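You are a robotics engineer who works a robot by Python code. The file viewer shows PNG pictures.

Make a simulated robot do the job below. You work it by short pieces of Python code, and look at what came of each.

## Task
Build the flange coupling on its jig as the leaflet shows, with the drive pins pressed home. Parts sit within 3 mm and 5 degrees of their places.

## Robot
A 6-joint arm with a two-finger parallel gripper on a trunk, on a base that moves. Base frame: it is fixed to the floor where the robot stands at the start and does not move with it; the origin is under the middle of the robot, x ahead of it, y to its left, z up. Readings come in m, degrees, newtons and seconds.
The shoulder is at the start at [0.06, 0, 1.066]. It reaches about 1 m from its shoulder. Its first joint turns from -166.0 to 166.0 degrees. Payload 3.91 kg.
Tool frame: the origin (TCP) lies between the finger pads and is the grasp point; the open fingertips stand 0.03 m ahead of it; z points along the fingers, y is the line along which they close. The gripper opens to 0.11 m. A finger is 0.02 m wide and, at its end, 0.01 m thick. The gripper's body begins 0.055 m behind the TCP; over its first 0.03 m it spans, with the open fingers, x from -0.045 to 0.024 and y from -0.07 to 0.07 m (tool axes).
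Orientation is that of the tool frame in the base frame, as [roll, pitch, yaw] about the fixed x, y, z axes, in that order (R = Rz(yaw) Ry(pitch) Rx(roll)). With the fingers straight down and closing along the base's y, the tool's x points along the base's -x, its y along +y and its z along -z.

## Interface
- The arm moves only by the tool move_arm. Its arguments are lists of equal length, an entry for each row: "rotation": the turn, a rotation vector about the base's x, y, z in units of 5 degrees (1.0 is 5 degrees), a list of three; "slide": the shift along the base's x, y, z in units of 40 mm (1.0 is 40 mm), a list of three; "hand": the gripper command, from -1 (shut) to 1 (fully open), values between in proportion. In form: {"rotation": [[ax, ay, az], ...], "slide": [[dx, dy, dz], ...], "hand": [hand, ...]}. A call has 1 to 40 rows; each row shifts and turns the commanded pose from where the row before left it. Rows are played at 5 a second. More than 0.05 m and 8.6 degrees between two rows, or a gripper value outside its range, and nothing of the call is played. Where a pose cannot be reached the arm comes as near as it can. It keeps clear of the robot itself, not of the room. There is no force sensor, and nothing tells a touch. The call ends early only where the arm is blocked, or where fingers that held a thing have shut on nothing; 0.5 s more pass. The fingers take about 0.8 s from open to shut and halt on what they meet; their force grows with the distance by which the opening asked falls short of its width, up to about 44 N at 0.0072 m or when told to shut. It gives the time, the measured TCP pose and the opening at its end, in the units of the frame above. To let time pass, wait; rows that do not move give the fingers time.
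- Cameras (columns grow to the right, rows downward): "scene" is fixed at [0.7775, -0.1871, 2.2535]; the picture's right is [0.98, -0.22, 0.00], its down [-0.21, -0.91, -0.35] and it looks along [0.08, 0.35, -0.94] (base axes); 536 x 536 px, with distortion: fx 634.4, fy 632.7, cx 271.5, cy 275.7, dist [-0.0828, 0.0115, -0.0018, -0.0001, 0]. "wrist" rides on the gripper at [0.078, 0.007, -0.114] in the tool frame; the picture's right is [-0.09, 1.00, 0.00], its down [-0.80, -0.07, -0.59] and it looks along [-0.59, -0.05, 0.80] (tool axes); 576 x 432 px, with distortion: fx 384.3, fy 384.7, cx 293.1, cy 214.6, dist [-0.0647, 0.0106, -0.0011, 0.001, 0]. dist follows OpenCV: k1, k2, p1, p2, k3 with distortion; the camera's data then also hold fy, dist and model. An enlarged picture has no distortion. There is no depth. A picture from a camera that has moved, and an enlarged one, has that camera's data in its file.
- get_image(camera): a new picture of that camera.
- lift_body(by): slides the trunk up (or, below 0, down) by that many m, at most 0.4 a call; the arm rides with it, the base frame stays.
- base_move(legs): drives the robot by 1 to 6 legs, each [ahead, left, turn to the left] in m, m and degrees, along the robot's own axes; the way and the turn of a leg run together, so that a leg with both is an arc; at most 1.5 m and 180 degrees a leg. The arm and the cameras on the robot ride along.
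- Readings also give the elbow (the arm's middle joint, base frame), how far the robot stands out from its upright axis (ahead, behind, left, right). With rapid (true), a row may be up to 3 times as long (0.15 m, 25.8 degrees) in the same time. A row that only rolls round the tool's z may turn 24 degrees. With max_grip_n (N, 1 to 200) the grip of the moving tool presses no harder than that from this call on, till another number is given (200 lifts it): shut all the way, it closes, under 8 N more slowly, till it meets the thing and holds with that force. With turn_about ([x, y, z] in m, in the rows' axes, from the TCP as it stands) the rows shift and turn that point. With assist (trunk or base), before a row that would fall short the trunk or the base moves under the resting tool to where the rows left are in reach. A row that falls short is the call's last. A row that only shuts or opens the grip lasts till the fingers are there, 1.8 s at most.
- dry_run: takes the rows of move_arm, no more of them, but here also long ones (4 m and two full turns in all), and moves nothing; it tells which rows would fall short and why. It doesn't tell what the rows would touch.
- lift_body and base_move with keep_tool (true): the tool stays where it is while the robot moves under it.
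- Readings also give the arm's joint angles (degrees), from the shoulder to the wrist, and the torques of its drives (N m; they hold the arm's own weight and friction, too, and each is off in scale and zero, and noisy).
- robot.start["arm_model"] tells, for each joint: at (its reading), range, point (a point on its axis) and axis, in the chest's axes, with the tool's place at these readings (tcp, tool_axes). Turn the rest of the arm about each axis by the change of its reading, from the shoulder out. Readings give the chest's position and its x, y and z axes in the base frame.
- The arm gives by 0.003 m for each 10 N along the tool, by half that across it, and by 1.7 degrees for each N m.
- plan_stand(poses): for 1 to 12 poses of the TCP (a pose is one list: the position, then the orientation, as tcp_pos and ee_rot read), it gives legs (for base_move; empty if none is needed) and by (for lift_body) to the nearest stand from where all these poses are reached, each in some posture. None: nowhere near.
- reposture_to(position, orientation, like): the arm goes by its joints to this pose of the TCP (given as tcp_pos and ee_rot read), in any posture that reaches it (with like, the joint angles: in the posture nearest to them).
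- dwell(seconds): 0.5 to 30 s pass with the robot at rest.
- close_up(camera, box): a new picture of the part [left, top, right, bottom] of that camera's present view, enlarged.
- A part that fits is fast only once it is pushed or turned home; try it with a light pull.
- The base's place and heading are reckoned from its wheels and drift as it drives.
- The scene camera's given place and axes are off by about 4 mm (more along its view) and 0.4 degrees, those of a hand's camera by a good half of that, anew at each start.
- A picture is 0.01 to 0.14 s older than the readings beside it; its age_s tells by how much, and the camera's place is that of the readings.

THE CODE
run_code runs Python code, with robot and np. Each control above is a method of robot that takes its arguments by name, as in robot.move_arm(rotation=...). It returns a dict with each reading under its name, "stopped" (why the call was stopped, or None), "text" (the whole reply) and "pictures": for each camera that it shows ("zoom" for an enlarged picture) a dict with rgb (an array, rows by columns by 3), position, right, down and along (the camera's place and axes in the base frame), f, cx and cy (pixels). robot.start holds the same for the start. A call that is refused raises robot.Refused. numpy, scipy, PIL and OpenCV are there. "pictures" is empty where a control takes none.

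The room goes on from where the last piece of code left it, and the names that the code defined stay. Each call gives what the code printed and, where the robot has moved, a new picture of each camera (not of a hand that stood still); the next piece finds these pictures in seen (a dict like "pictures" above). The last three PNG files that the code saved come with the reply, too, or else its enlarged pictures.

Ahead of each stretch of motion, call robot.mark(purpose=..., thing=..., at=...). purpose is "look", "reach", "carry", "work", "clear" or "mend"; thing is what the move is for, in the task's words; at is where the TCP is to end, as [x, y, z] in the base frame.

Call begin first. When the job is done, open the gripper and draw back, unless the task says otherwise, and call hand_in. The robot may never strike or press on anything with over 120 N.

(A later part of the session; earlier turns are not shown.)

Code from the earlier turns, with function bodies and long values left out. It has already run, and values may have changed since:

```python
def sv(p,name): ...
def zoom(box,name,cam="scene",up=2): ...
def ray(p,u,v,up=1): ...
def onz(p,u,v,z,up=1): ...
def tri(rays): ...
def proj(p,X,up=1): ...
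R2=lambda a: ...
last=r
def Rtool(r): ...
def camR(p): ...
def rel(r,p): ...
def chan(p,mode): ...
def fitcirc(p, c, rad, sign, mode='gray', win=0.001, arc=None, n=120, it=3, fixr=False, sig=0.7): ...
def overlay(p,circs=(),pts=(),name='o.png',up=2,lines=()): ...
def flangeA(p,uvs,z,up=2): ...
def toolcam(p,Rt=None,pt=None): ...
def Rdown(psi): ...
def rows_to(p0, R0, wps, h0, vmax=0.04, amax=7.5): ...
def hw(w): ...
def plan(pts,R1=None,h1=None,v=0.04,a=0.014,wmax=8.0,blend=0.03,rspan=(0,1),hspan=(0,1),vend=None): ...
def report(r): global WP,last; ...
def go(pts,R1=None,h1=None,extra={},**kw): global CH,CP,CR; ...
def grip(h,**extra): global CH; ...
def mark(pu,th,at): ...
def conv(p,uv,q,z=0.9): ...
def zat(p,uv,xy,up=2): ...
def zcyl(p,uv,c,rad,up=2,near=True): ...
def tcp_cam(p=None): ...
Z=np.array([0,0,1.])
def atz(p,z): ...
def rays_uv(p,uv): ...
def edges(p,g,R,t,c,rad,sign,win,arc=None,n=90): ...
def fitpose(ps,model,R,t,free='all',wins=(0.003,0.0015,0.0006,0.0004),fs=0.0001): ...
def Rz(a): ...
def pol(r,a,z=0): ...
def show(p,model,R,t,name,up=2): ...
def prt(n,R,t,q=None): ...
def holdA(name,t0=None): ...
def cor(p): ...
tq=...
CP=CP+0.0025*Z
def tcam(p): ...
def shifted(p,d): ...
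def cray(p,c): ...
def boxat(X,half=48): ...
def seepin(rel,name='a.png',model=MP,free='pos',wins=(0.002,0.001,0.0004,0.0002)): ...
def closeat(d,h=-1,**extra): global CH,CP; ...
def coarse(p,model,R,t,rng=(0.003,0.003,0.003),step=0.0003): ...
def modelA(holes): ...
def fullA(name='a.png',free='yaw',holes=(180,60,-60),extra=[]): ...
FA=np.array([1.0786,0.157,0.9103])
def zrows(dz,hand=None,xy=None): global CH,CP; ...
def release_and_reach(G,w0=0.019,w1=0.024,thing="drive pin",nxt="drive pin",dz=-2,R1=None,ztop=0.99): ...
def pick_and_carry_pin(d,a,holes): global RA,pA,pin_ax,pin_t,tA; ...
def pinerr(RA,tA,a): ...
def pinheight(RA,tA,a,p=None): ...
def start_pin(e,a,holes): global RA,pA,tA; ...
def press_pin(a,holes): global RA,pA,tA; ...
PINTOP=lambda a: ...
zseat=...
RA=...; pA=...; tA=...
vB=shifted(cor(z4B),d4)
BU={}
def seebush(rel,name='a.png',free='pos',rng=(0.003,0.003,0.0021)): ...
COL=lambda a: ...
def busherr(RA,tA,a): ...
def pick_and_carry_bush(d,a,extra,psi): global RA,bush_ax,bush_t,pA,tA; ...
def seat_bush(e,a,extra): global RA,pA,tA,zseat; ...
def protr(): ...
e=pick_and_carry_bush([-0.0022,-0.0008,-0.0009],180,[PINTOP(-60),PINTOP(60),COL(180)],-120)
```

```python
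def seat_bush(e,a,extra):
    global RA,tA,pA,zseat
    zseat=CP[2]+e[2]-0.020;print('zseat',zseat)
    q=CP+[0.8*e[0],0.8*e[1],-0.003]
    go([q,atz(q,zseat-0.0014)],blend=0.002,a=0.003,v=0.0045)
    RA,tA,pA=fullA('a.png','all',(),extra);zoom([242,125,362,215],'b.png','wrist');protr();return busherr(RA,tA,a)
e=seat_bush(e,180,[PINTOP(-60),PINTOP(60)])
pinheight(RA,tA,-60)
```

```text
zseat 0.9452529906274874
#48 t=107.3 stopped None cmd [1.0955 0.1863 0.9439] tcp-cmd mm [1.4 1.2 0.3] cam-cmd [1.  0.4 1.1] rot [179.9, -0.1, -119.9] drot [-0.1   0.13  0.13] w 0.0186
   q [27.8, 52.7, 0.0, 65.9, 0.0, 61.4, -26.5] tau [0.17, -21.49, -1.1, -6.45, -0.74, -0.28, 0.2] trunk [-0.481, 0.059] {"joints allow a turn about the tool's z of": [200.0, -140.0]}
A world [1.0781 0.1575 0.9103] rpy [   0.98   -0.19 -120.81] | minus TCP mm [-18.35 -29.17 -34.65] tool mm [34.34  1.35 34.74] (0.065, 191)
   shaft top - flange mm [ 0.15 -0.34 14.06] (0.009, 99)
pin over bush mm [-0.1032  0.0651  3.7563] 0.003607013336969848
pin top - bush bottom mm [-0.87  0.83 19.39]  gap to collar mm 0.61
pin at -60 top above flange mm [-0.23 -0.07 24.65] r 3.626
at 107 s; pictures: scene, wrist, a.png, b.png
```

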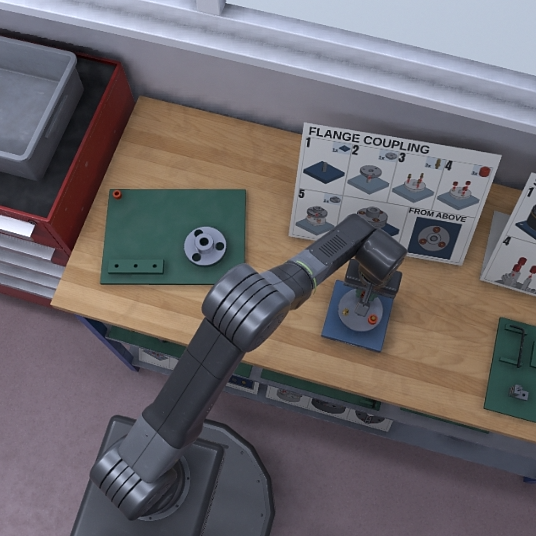

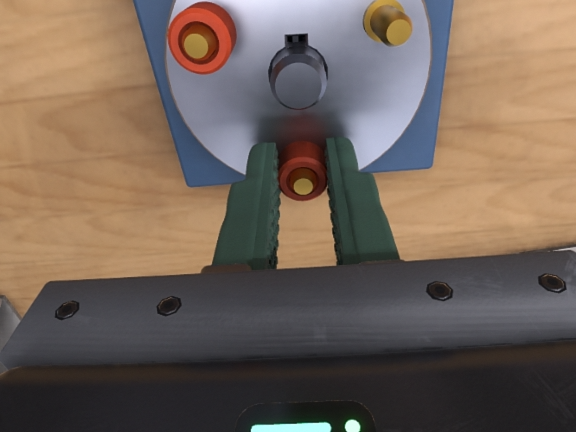

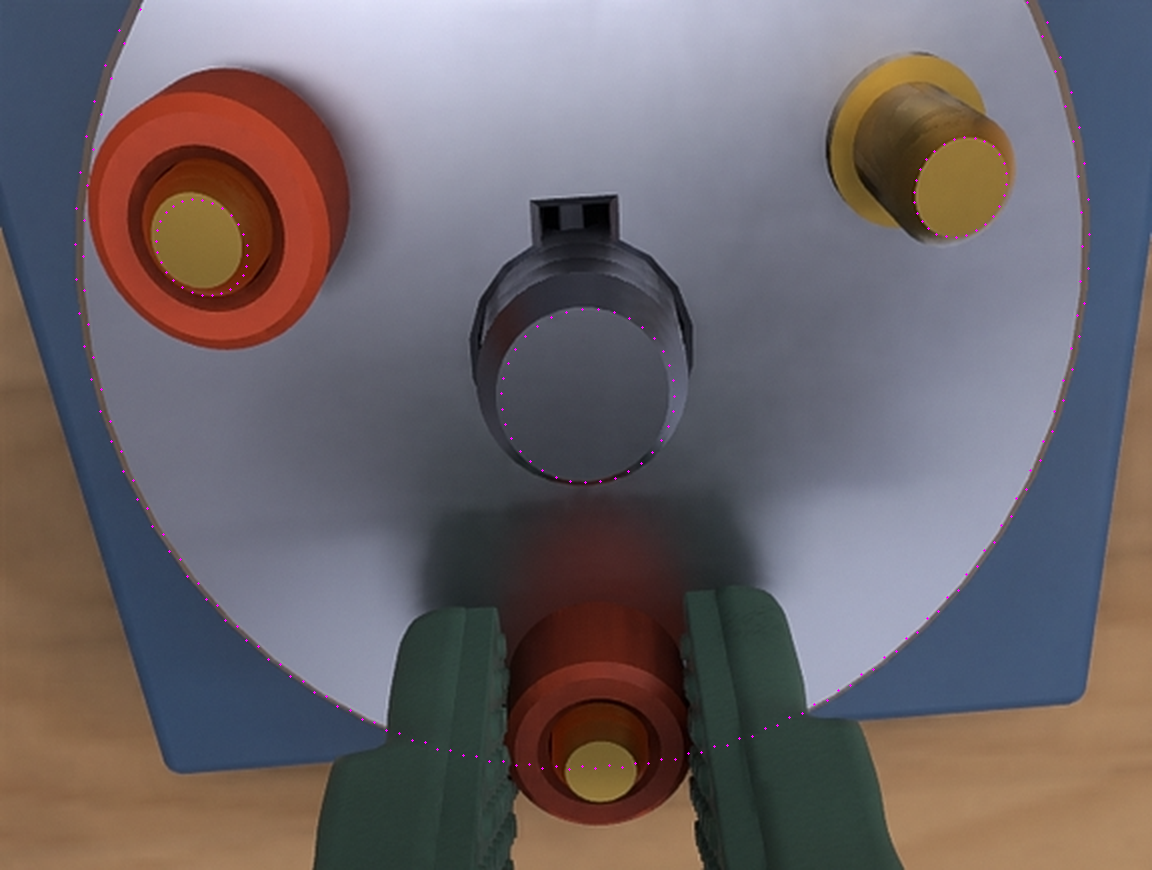

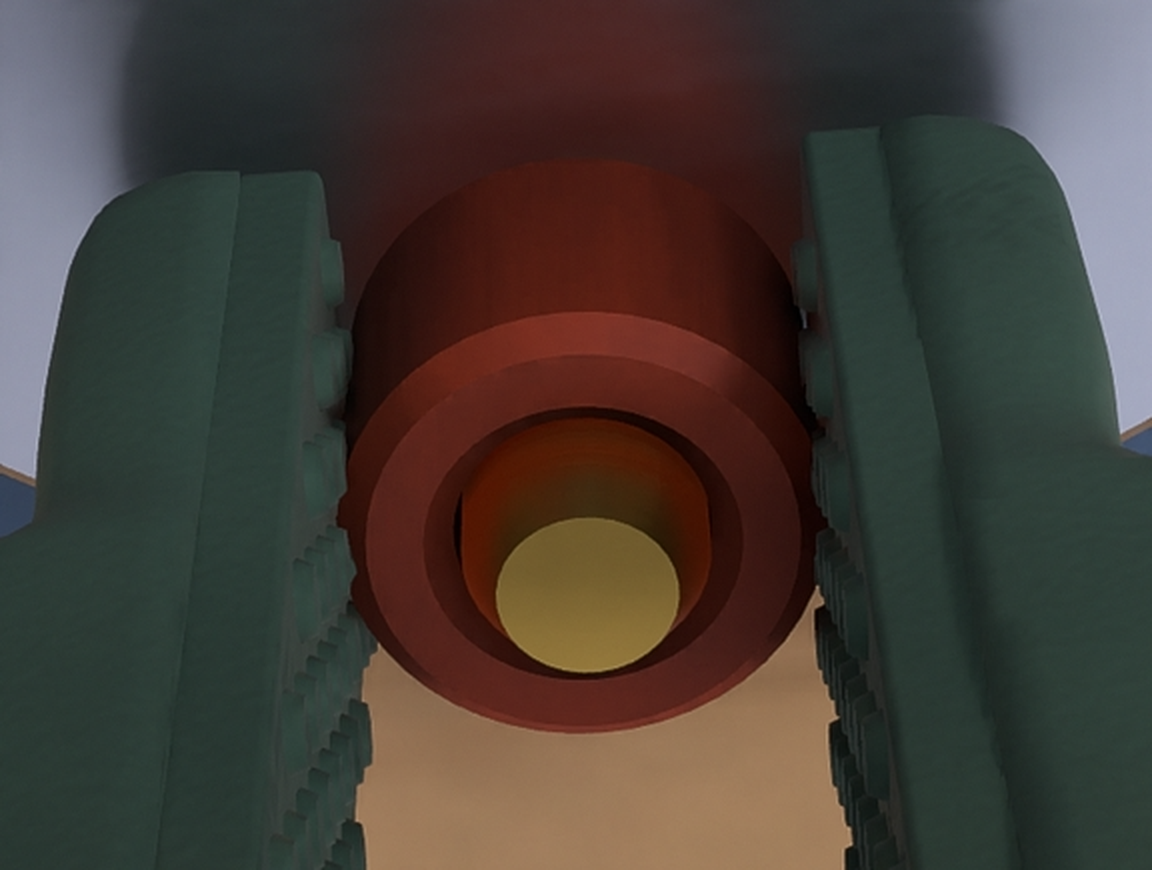

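```python
RA,tA,pA=fullA('a.png','yaw',(),[PINTOP(60),COL(-60)]);pinheight(RA,tA,-60);pinheight(RA,tA,60)
pw=cor(robot.close_up(camera='wrist',box=boxat(tA+RA@pol(.035,-60,.012)))['pictures']['zoom'])
c=fitcirc(pw,tA+RA@pol(.035,-60,.0032),0.00704,1,mode='rb',arc=(-170,20),win=0.0005);print('collar',(c[0]-tA)@RA-pol(.035,-60),c[1:])
release_and_reach(atz(BU[1]+[0.0002,0.0008,0],0.8930),w0=0.027,w1=0.036,thing="red bush",nxt="red bush",R1=Rdown(-136),dz=0.3)
Rb,tb,p=seebush([0,0,-0.0165]);zS=zoom([330,280,390,340],'b.png');
```

```text
A world [1.0784 0.1573 0.9103] rpy [   0.      0.   -120.99] | minus TCP mm [-18.08 -29.31 -34.71] tool mm [34.33  1.04 34.8 ] (0.04, 178)
   shaft top - flange mm [-0.12 -0.2  14.14] (0.009, 99)
pin at -60 top above flange mm [-0.47 -0.15 24.59] r 3.617
pin at 60 top above flange mm [ 0.02 -0.14 23.08] r 3.787
collar [-0.0001 -0.0004  0.0032] (np.float64(0.007003013115144326), np.float64(1.2681971143776137e-05), 86)
#49 t=108.0 stopped None cmd [1.0955 0.1863 0.9442] tcp-cmd mm [ 1.  -0.2 -3.3] cam-cmd [ 2.  -0.7 -0.4] rot [179.8, -0.2, -119.9] drot [-0.13  0.38  0.07] w 0.0268
   q [27.8, 52.8, 0.0, 65.9, 0.0, 61.4, -26.6] tau [0.1, -24.65, -1.18, -7.18, -1.0, -0.17, 0.23] trunk [-0.481, 0.059] {"joints allow a turn about the tool's z of": [200.0, -140.0]}
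#50 t=113.8 stopped None cmd [0.5878 0.5905 0.893 ] tcp-cmd mm [ 1.9  0.4 -2.3] cam-cmd [ 1.4  0.2 -2.1] rot [-179.7, -0.1, -136.0] drot [-0.16 -0.12  0.08] w 0.0358
   q [-31.3, 65.6, 0.0, 48.4, -0.2, 66.0, 48.7] tau [0.4, -28.6, -1.32, -8.62, -0.82, -0.02, 0.15] trunk [-0.481, 0.059] {"joints allow a turn about the tool's z of": [120.0, -220.0]}
bush world [0.5877 0.5908 0.8765] rpy [   0.      0.   -135.92] | minus TCP mm [ -1.44   0.03 -14.45] tool mm [ 1.01  1.07 14.44] (0.021, 240)
at 114 s; pictures: scene, wrist, a.png, b.png
```

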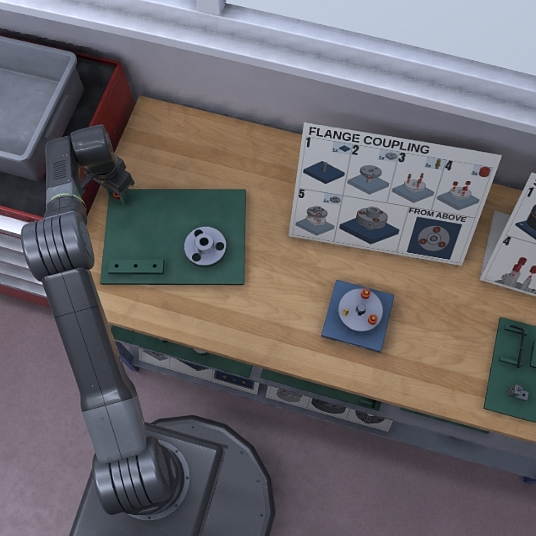

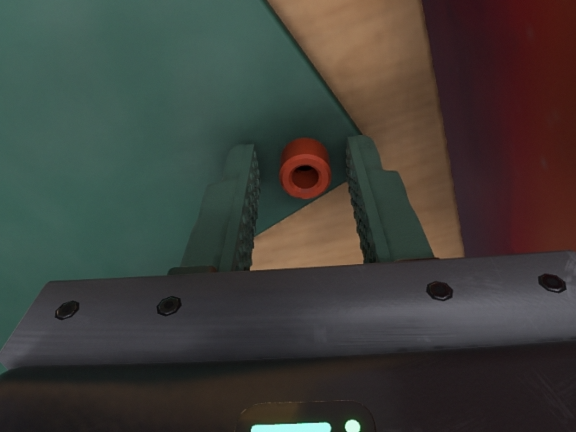

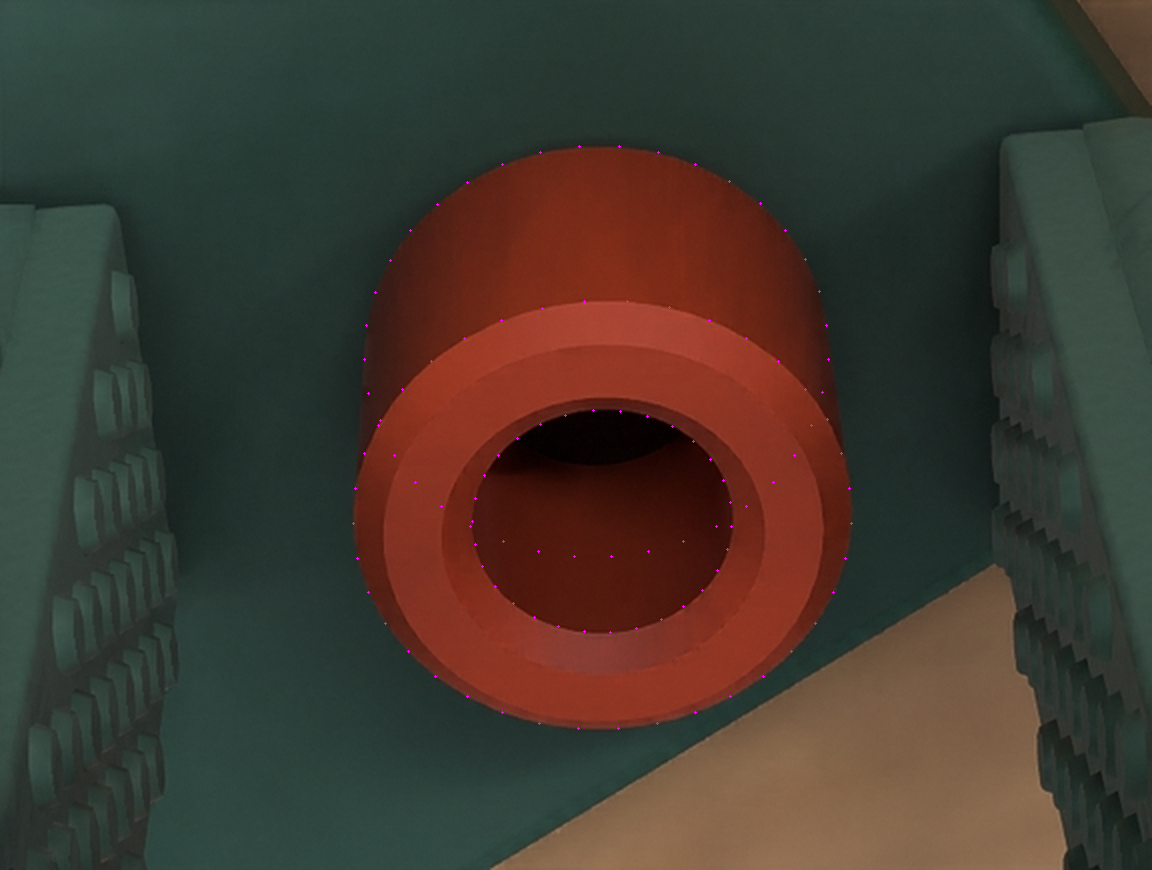

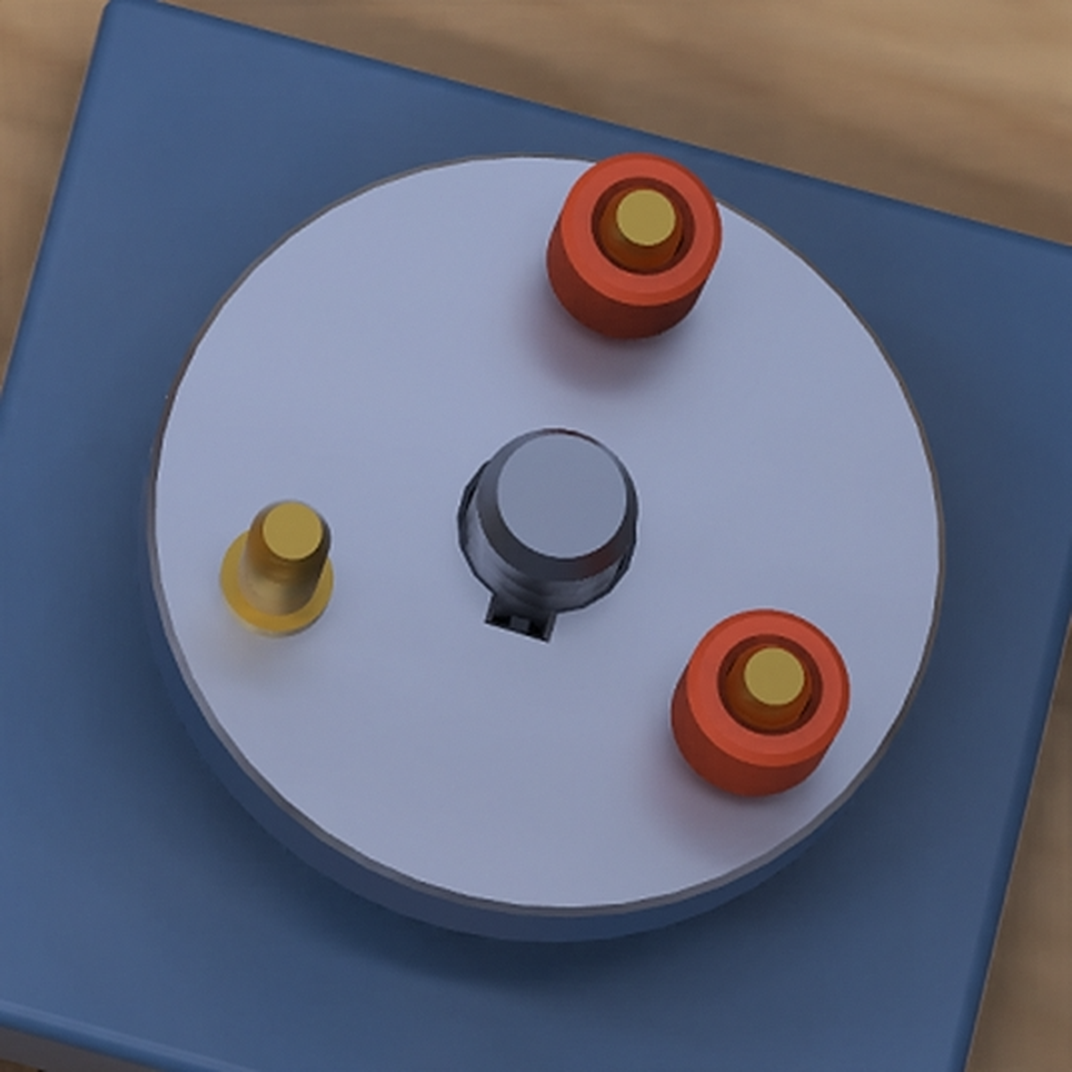

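```python
t0=tq-0.014*Z
Ms=[dict(c=[0,0,0],r=0.049,s=1,n=200,arc=(-140,140))]
R_,t_,q=fitpose(zS,Ms,Rz(-120),t0,'xy',wins=(0.001,0.0005,0.0003));print(t_-t0,q)
for uv in [(293,530),(646,217),(774,676)]:
    c=fitcirc(zS,onz(zS,*uv,t_[2]+0.0232,2),0.00363,1,mode='gray',win=0.0005);d=c[0]-t_;print(np.linalg.norm(d[:2])*1e3,np.degrees(np.arctan2(d[1],d[0])),c[1])
print(fitcirc(zS,t_,0.049,1,arc=(-260,20),win=0.0004))
```

```text
[0.0001 0.0004 0.    ] (0.099, 200)
35.54100205007581 -179.937310899007 0.003592475809789186
34.66149189893387 58.93116419834403 0.003627738329539025
35.338807321607675 -61.22176832615543 0.003618410594431904
(array([1.0645, 0.1853, 0.913 ]), np.float64(0.04888140058426439), np.float64(4.666156075973024e-05), 120)
at 114 s; pictures: none, as the robot has not moved
```

```python
psiF=-121.3
e=pick_and_carry_bush([-0.0012,0,0.0012],-60,[PINTOP(60),COL(-60)],-136)
```

```text
#51 t=114.4 stopped None cmd [0.5866 0.5905 0.8942] tcp-cmd mm [ 0.6 -0.4 -1.7] cam-cmd [ 0.8 -1.1 -0.4] rot [-179.6, -0.1, -136.0] drot [-0.2  -0.14  0.  ] w 0.0183
   q [-31.5, 65.4, 0.0, 48.4, -0.2, 66.2, 48.8] tau [0.75, -27.97, -1.07, -8.38, -0.8, 0.03, 0.22] trunk [-0.481, 0.059] {"joints allow a turn about the tool's z of": [120.0, -220.0]}
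bush world [0.5878 0.5896 0.8775] rpy [   0.    0. -136.] | minus TCP mm [  0.44   0.28 -16.25] tool mm [-0.52 -0.04 16.25] (0.026, 219)
#52 t=120.6 stopped None cmd [1.0423 0.1578 0.972 ] tcp-cmd mm [ 0.3 -0.6 -0.3] cam-cmd [-0.3 -0.   0.2] rot [-179.7, -0.1, -136.0] drot [-0.26 -0.01  0.01] w 0.0183
   q [27.2, 44.0, 0.0, 78.0, -0.3, 57.9, -9.8] tau [0.19, -21.87, -1.1, -7.33, -0.89, -0.05, 0.17] trunk [-0.481, 0.059] {"joints allow a turn about the tool's z of": [180.0, -160.0]}
A world [1.0778 0.1576 0.9103] rpy [   0.      0.   -121.46] | minus TCP mm [ 35.85  -0.11 -61.89] tool mm [-25.89 -24.77  61.89] (0.047, 249)
Traceback (most recent call last):
  File "code50", line 15, in pick_and_carry_bush
    RA,tA,pA=fullA('a.png','yaw',(),extra);T,Rt=tcp_cam();seebush(Rt@bush_t,'b.png',rng=(.001,.001,.001));return busherr(RA,tA,a)
             ~~~~~^^^^^^^^^^^^^^^^^^^^^^^^
  File "code38", line 24, in fullA
    Rs,ts,q=fitpose(cor(p),[SH],Rz(psiF),t,'pos',wins=(0.0006,0.0003,0.0002));print('   shaft top - flange mm',np.round((ts+0.014*Z-t)*1e3,2),q)
            ~~~~~~~^^^^^^^^^^^^^^^^^^^^^^^^^^^^^^^^^^^^^^^^^^^^^^^^^^^^^^^^^^
  File "code18", line 33, in fitpose
    o=least_squares(f,np.zeros(len(idx)),loss='cauchy',f_scale=max(fs,win/6)*1e3);R,t=unp(o.x)
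  File "code18", line 32, in f
    return np.concatenate(res)*1e3
           ~~~~~~~~~~~~~~^^^^^
ValueError: need at least one array to concatenate
at 121 s; pictures: scene, wrist, c.png, a.png
```

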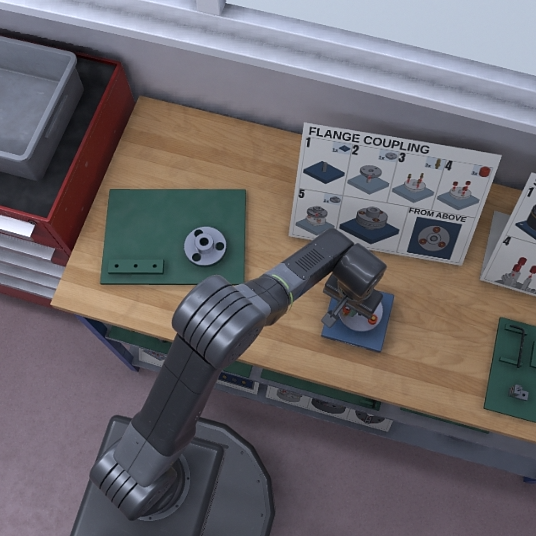

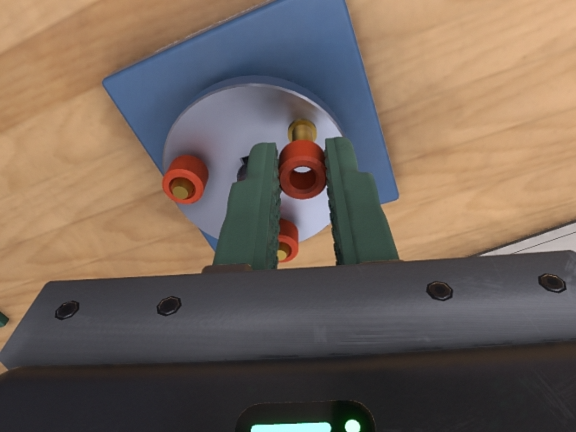

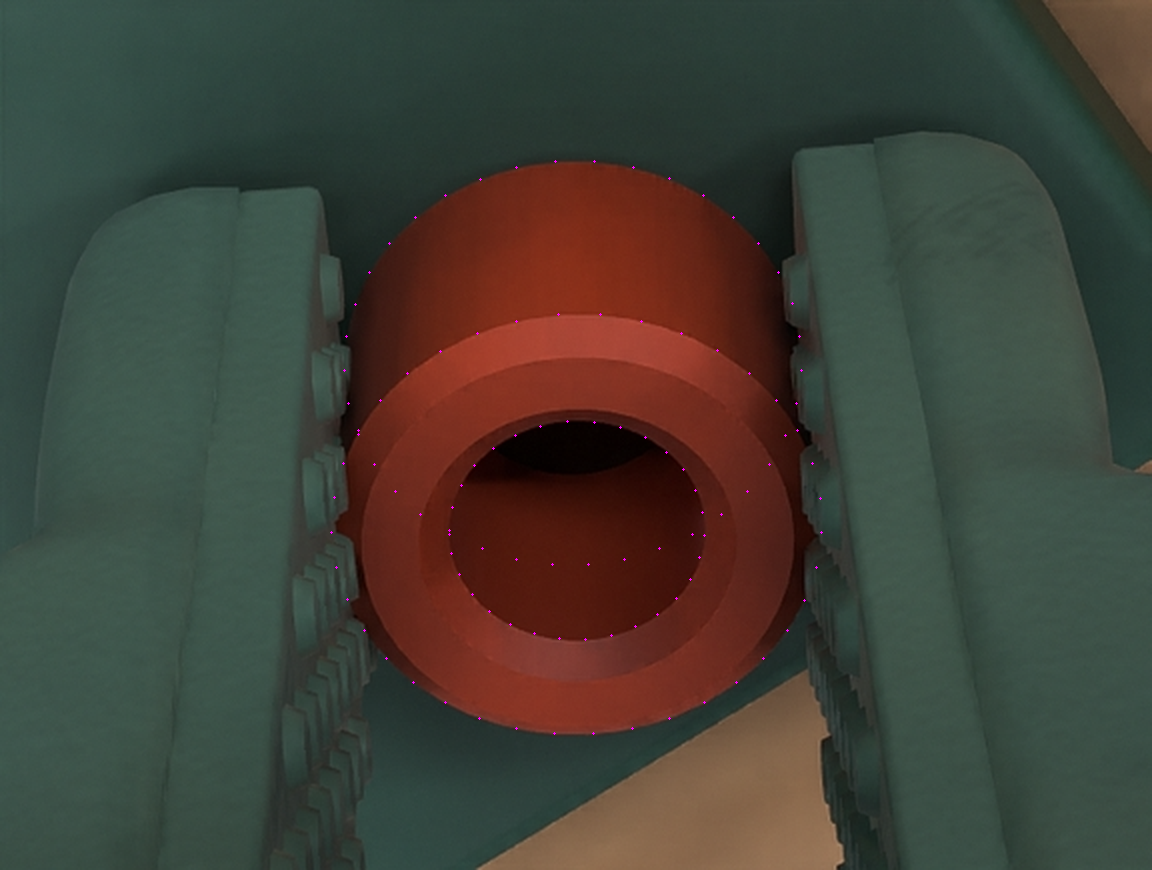

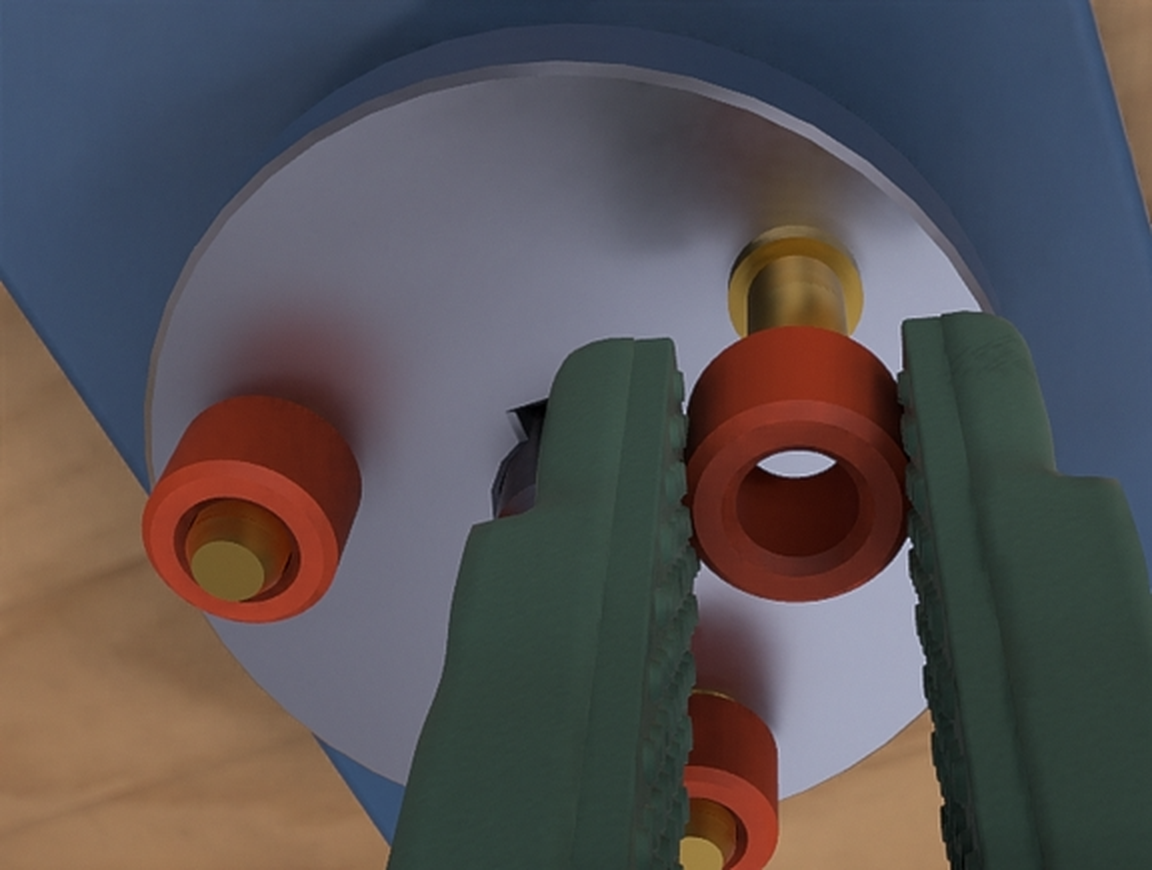

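```python
def fullA(name='a.png',free='yaw',holes=(),extra=[]):
    T,Rt=tcp_cam();uv=proj(cor(WP),np.array([FA+pol(0.056,a) for a in range(0,360,15)]))
    lo=np.maximum(uv.min(0),0);hi=np.minimum(uv.max(0),[576,432]);p=zoom([float(x) for x in (*lo,*hi)],name,'wrist')
    M=modelA(holes)+extra
    t=coarse(cor(p),M,Rz(psiF),FA)
    R,t,q=fitpose(cor(p),M,Rz(psiF),t,free,wins=(0.0005,0.0005,0.0003,0.0003));prt('A',R,t,q)
    show(cor(p),M,R,t,name);return R,t,p
RA,tA,pA=fullA('c.png','yaw',(),[PINTOP(60),COL(-60)]);e=busherr(RA,tA,-60)
assert np.linalg.norm(e[:2])<0.002
e=seat_bush(e,-60,[PINTOP(60)])
```

```text
A world [1.0778 0.1576 0.9103] rpy [   0.      0.   -121.45] | minus TCP mm [ 35.84  -0.11 -61.89] tool mm [-25.89 -24.77  61.89] (0.047, 249)
pin top - bush bottom mm [ 0.49  0.54 -6.44]  gap to collar mm 26.44
zseat 0.9455591198331257
#53 t=122.3 stopped None cmd [1.0427 0.1582 0.9442] tcp-cmd mm [0.8 0.3 0.4] cam-cmd [ 1.3 -0.7  1.9] rot [-179.7, -0.2, -136.0] drot [-0.27 -0.01  0.07] w 0.0183
   q [27.1, 46.5, 0.0, 78.6, -0.3, 54.9, -9.7] tau [-1.06, -19.21, -1.52, -6.17, -0.48, -0.44, 0.2] trunk [-0.481, 0.059] {"joints allow a turn about the tool's z of": [180.0, -160.0]}
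A world [1.0795 0.1568 0.9101] rpy [   0.19    0.   -122.02] | minus TCP mm [ 35.52  -0.64 -36.01] tool mm [-25.19 -25.04  36.02] (0.038, 188)
pin over bush mm [-0.214   0.2427  4.0531] 0.0036059777623697834
pin top - bush bottom mm [ 0.11  0.4  19.33]  gap to collar mm 0.67
at 122 s; pictures: scene, wrist, c.png, a.png, b.png
```

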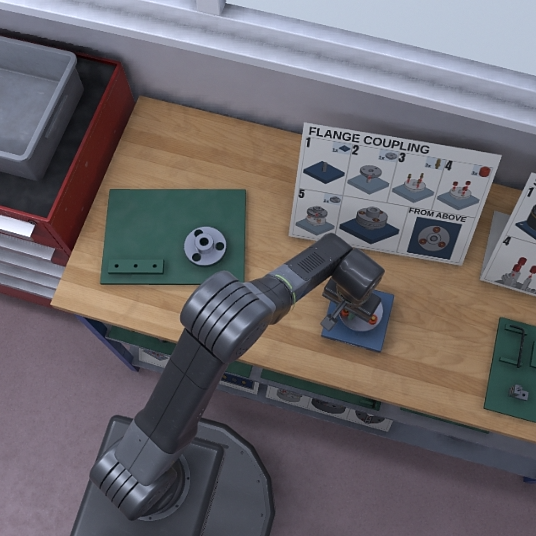

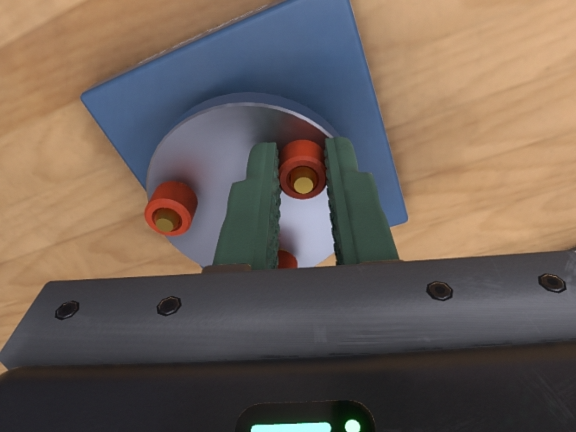

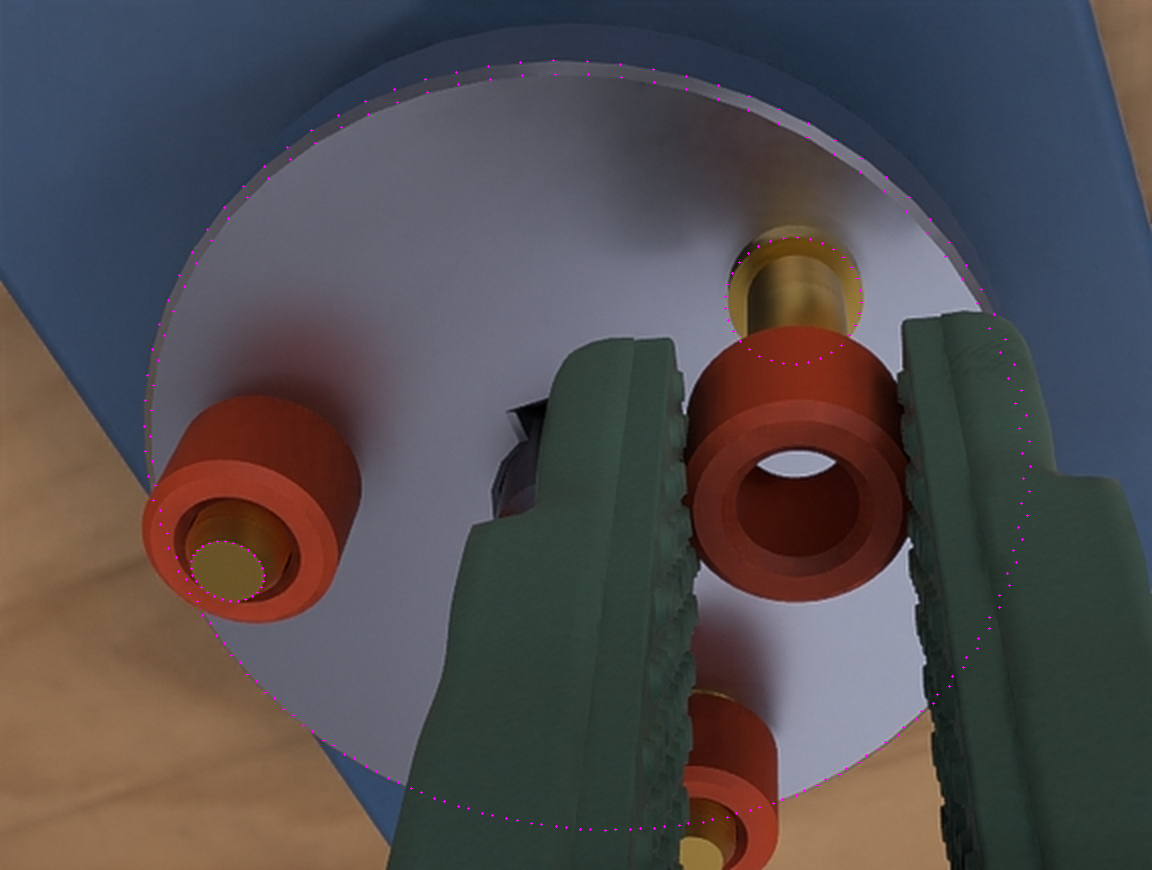

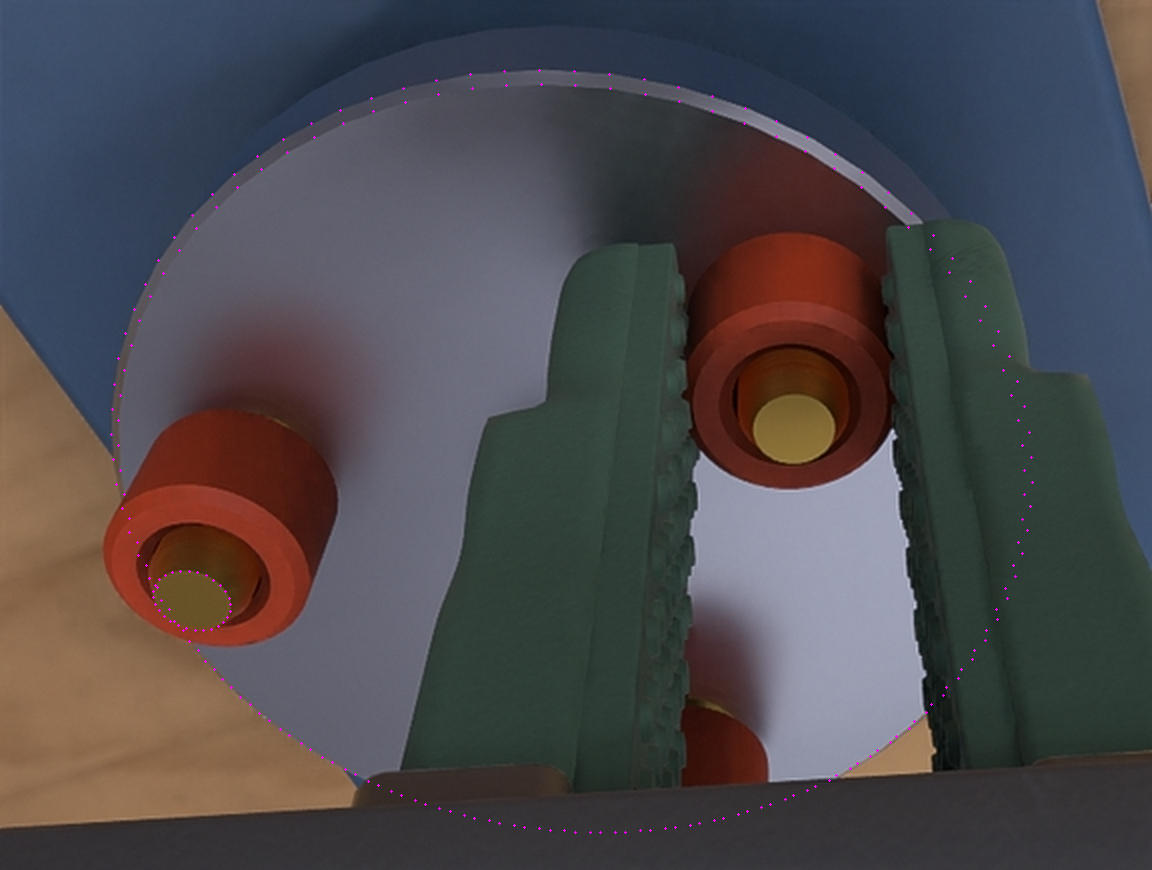

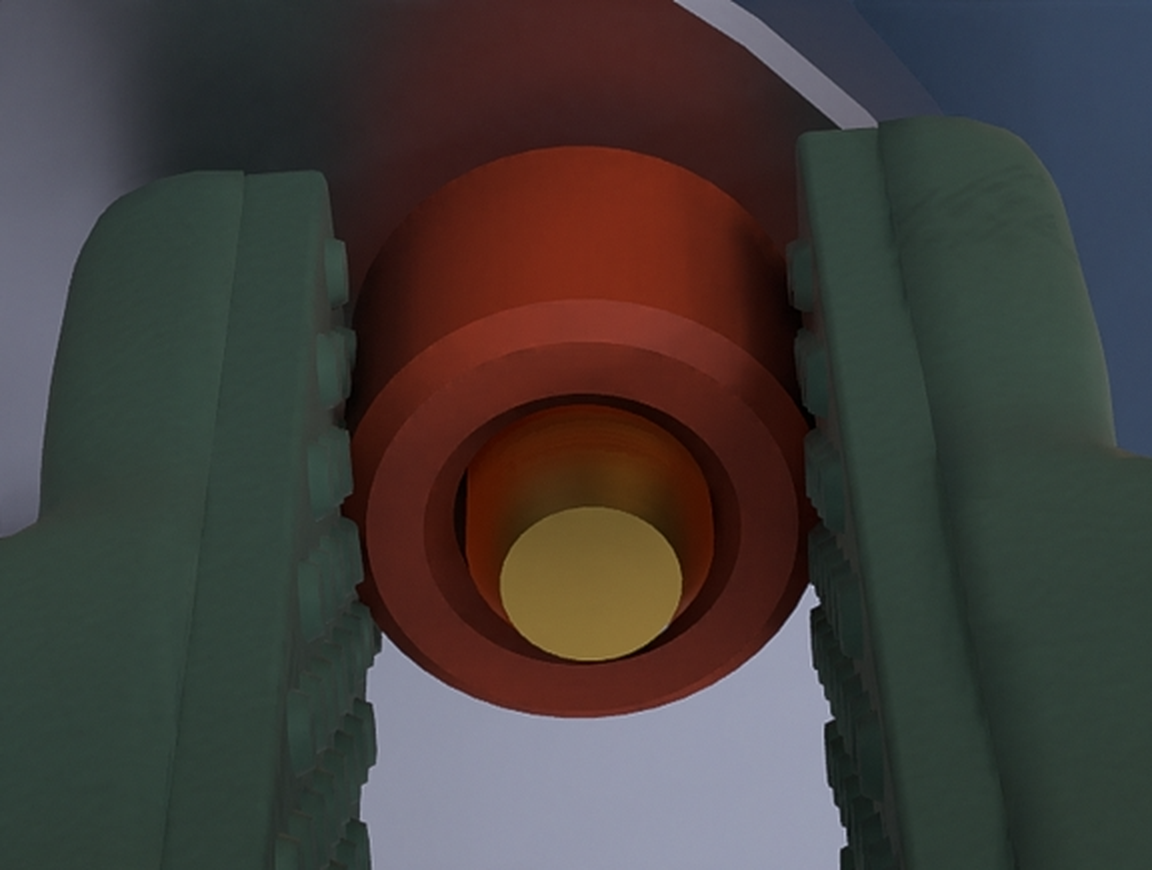

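```python
MB=[dict(c=[0,0,0],r=0.049,s=0,n=200),dict(c=[0,0,-0.001],r=0.04997,s=0,n=80,arc=(-80,80))]+[dict(c=pol(0.035,a),r=0.01102,s=0,n=80) for a in (60,-60)]+[dict(c=[0,0,0.024],r=0.021,s=0,n=100),dict(c=[0,0,0.024],r=0.0112,s=0,n=60)]
B0=np.array([0.7704,0.4010,0.8786])
ch=fitcirc(vB,onz(vB,566,437,0.9026,2),0.0112,-1);print(ch,zat(vB,proj(vB,ch[0],2)[0],B0),fitcirc(vB,ch[0],0.021,1))
release_and_reach(atz(B0+[0.0003,0.0005,0],0.9135),w0=0.027,w1=0.064,thing="red bush",nxt="upper flange",R1=Rdown(-76.2),dz=0.5)
def seeB(X,psi,name='a.png',free='yaw',rng=(.003,.003,.003)):
    p=zoom([150,10,450,235],name,'wrist');t=coarse(cor(p),MB,Rz(psi),X,rng)
    R,t,q=fitpose(cor(p),MB,Rz(psi),t,free,wins=(0.0005,0.0004,0.0003,0.0003));prt('B',R,t,q);show(cor(p),MB,R,t,name);return R,t,p
RB,tB,pB=seeB(B0+[0.0005,0.0005,0.0005],-76.2);zS=zoom([330,280,390,340],'b.png');
```

```text
(array([0.7704, 0.4011, 0.9026]), np.float64(0.01126193963086357), np.float64(1.2080591586690476e-05), 120) [0.7705 0.401  0.9029] (array([0.7704, 0.4011, 0.9026]), np.float64(0.021011627642779623), np.float64(1.3468425246748392e-05), 120)
#54 t=123.4 stopped None cmd [1.0427 0.1582 0.9447] tcp-cmd mm [ 0.8  0.1 -2. ] cam-cmd [ 1.2 -0.4 -0.3] rot [180.0, -0.1, -135.9] drot [-0.13  0.13  0.05] w 0.0273
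   q [27.2, 46.6, 0.0, 78.6, -0.1, 54.8, -9.9] tau [0.08, -22.29, -1.13, -6.95, -0.7, -0.09, 0.16] trunk [-0.481, 0.059] {"joints allow a turn about the tool's z of": [180.0, -160.0]}
#55 t=127.5 stopped None cmd [0.7707 0.4015 0.9135] tcp-cmd mm [ 0.2 -1.   0. ] cam-cmd [-0.1 -1.5  0.9] rot [180.0, 0.1, -75.9] drot [0.25 0.07 0.19] w 0.0644
   q [-12.0, 48.5, 0.0, 81.4, 0.1, 49.9, -30.8] tau [-0.21, -22.71, -1.07, -6.44, -0.79, -0.1, 0.32] trunk [-0.481, 0.059] {"joints allow a turn about the tool's z of": [200.0, -140.0]}
B world [0.7711 0.4012 0.8793] rpy [  0.     0.   -76.09] | minus TCP mm [  0.48   1.24 -35.06] tool mm [-0.93 -0.78 35.06] (0.034, 507)
at 128 s; pictures: scene, wrist, a.png, b.png
```

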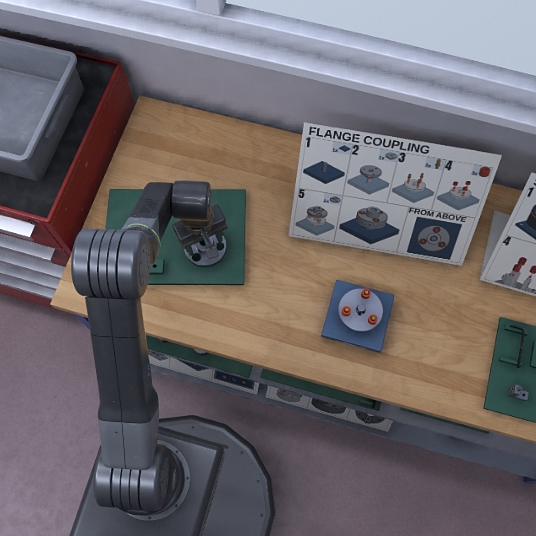

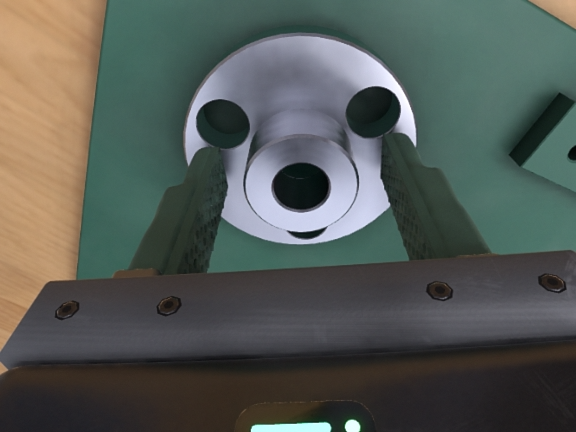

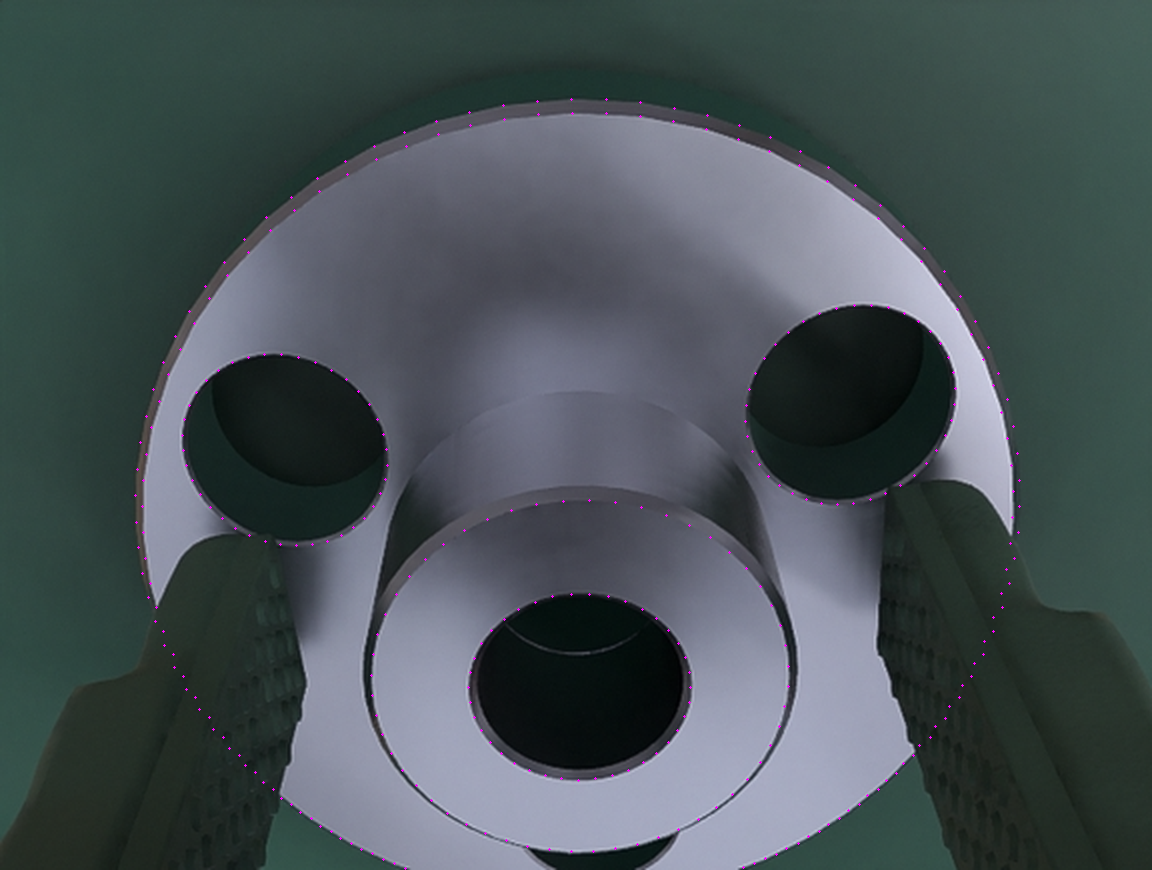

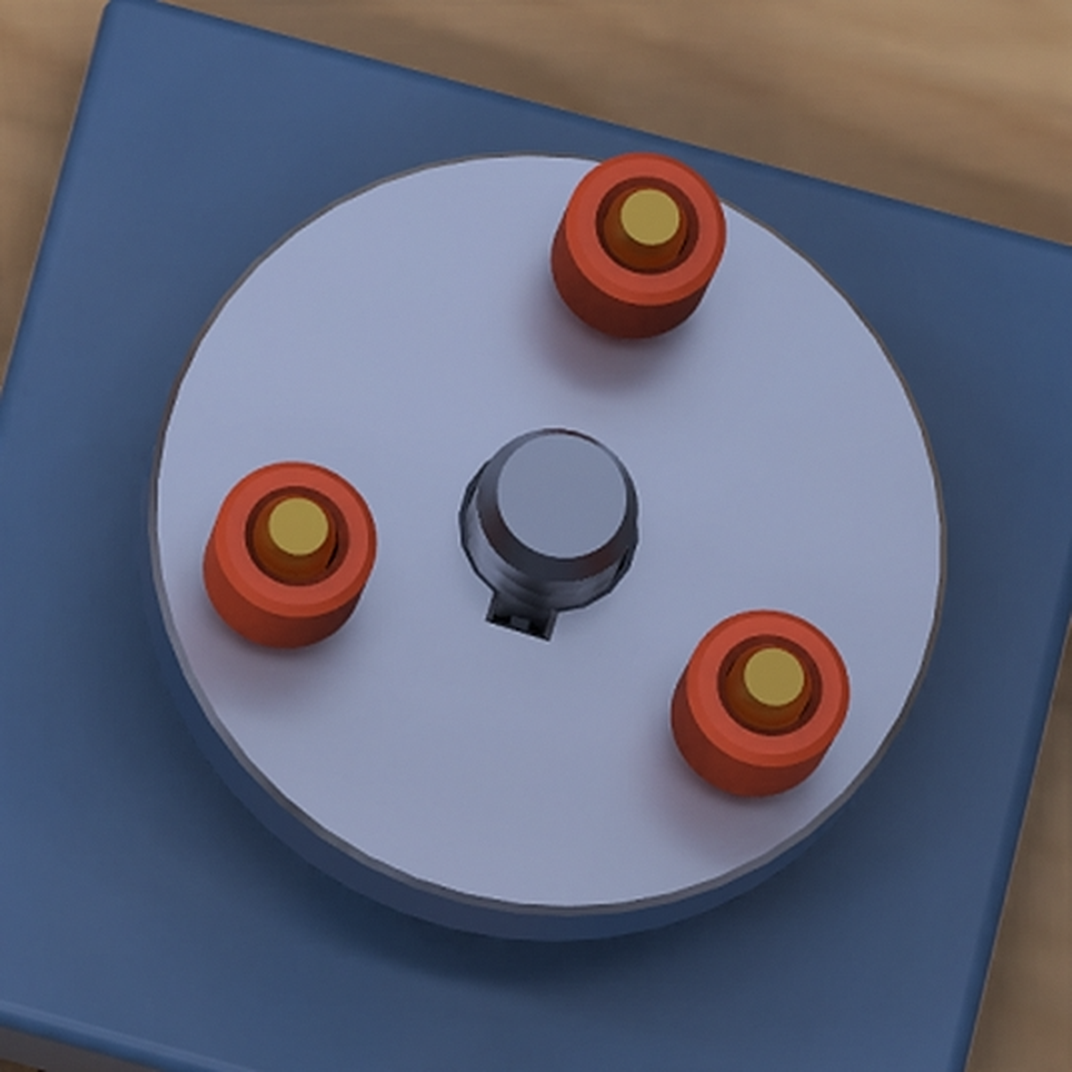

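```python
cs=np.array([fitcirc(zS,onz(zS,*uv,t_[2]+0.0232,2),0.00363,1,mode='gray',win=0.0005)[0] for uv in [(298,527),(650,217),(774,677)]]);d=cs-cs.mean(0)
an=np.degrees(np.arctan2(d[:,1],d[:,0]));ps=((an-np.array([-60,180,60])+180)%360-180);print(ps,(cs.mean(0)-tq)*1e3)
psiF=ps.mean()-0.9;print(psiF)
closeat([0.0004,0.001,-0.0022])
assert 0.041<last['grip_width']<0.045
T,Rt=tcp_cam();RB,tB,pB=seeB(T-0.0328*Z,-76.1,'c.png');B_t=Rt.T@(tB-T);B_R=Rt.T@RB
psiT=psiF-np.degrees(np.arctan2(*(Rdown(0)@B_R)[1::-1,0]));print(psiT)
h=np.array([1.0778,0.1574,0.91])-Rdown(psiT)@np.r_[B_t[:2],0]
mark("carry","upper flange",atz(h,0.962))
go([atz(CP,1.0),atz(h,1.0),atz(h,0.986)],Rdown(psiT),rspan=(0.1,0.9),blend=0.035,a=0.006,v=0.03)
if last['stopped'] is None:
    T,Rt=tcp_cam();RB,tB,pB=seeB(T+Rt@B_t,psiF,'a.png','all',(.001,.001,.001));zS2=zoom([330,280,390,340],'b.png')
```

```text
[-121.2229 -121.2588 -121.4139] [0.3012 0.0515 9.2   ]
-122.19851630117441
#56 t=128.9 stopped None cmd [0.7711 0.4025 0.9113] tcp-cmd mm [ 0.6  1.  -1.6] cam-cmd [1.3 0.2 0.2] rot [-179.9, 0.0, -75.9] drot [0.01 0.01 0.2 ] w 0.0435
   q [-12.0, 48.9, 0.0, 80.9, 0.0, 49.9, -30.7] tau [0.1, -20.92, -0.91, -5.95, -0.47, -0.16, 0.19] trunk [-0.481, 0.059] {"joints allow a turn about the tool's z of": [200.0, -140.0]}
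B world [0.7726 0.4022 0.8788] rpy [  0.     0.   -76.07] | minus TCP mm [  0.18  -0.52 -32.75] tool mm [ 0.56 -0.06 32.75] (0.032, 491)
-122.1328722264295
#57 t=134.3 stopped None cmd [1.078  0.1579 0.986 ] tcp-cmd mm [ 0.6 -0.8 -2. ] cam-cmd [ 2.1 -1.  -1.7] rot [-179.8, 0.1, -122.1] drot [-0.   -0.22  0.13] w 0.0435
   q [29.2, 46.2, 0.0, 71.1, -0.1, 62.4, -25.8] tau [-0.33, -25.34, -1.35, -9.21, -1.04, -0.08, 0.24] trunk [-0.481, 0.059] {"joints allow a turn about the tool's z of": [190.0, -140.0]}
B world [1.08   0.1564 0.9515] rpy [   0.23    0.01 -122.13] | minus TCP mm [ -0.11  -0.5  -32.78] tool mm [ 0.55 -0.06 32.78] (0.044, 488)
at 134 s; pictures: scene, wrist, c.png, a.png, b.png
```

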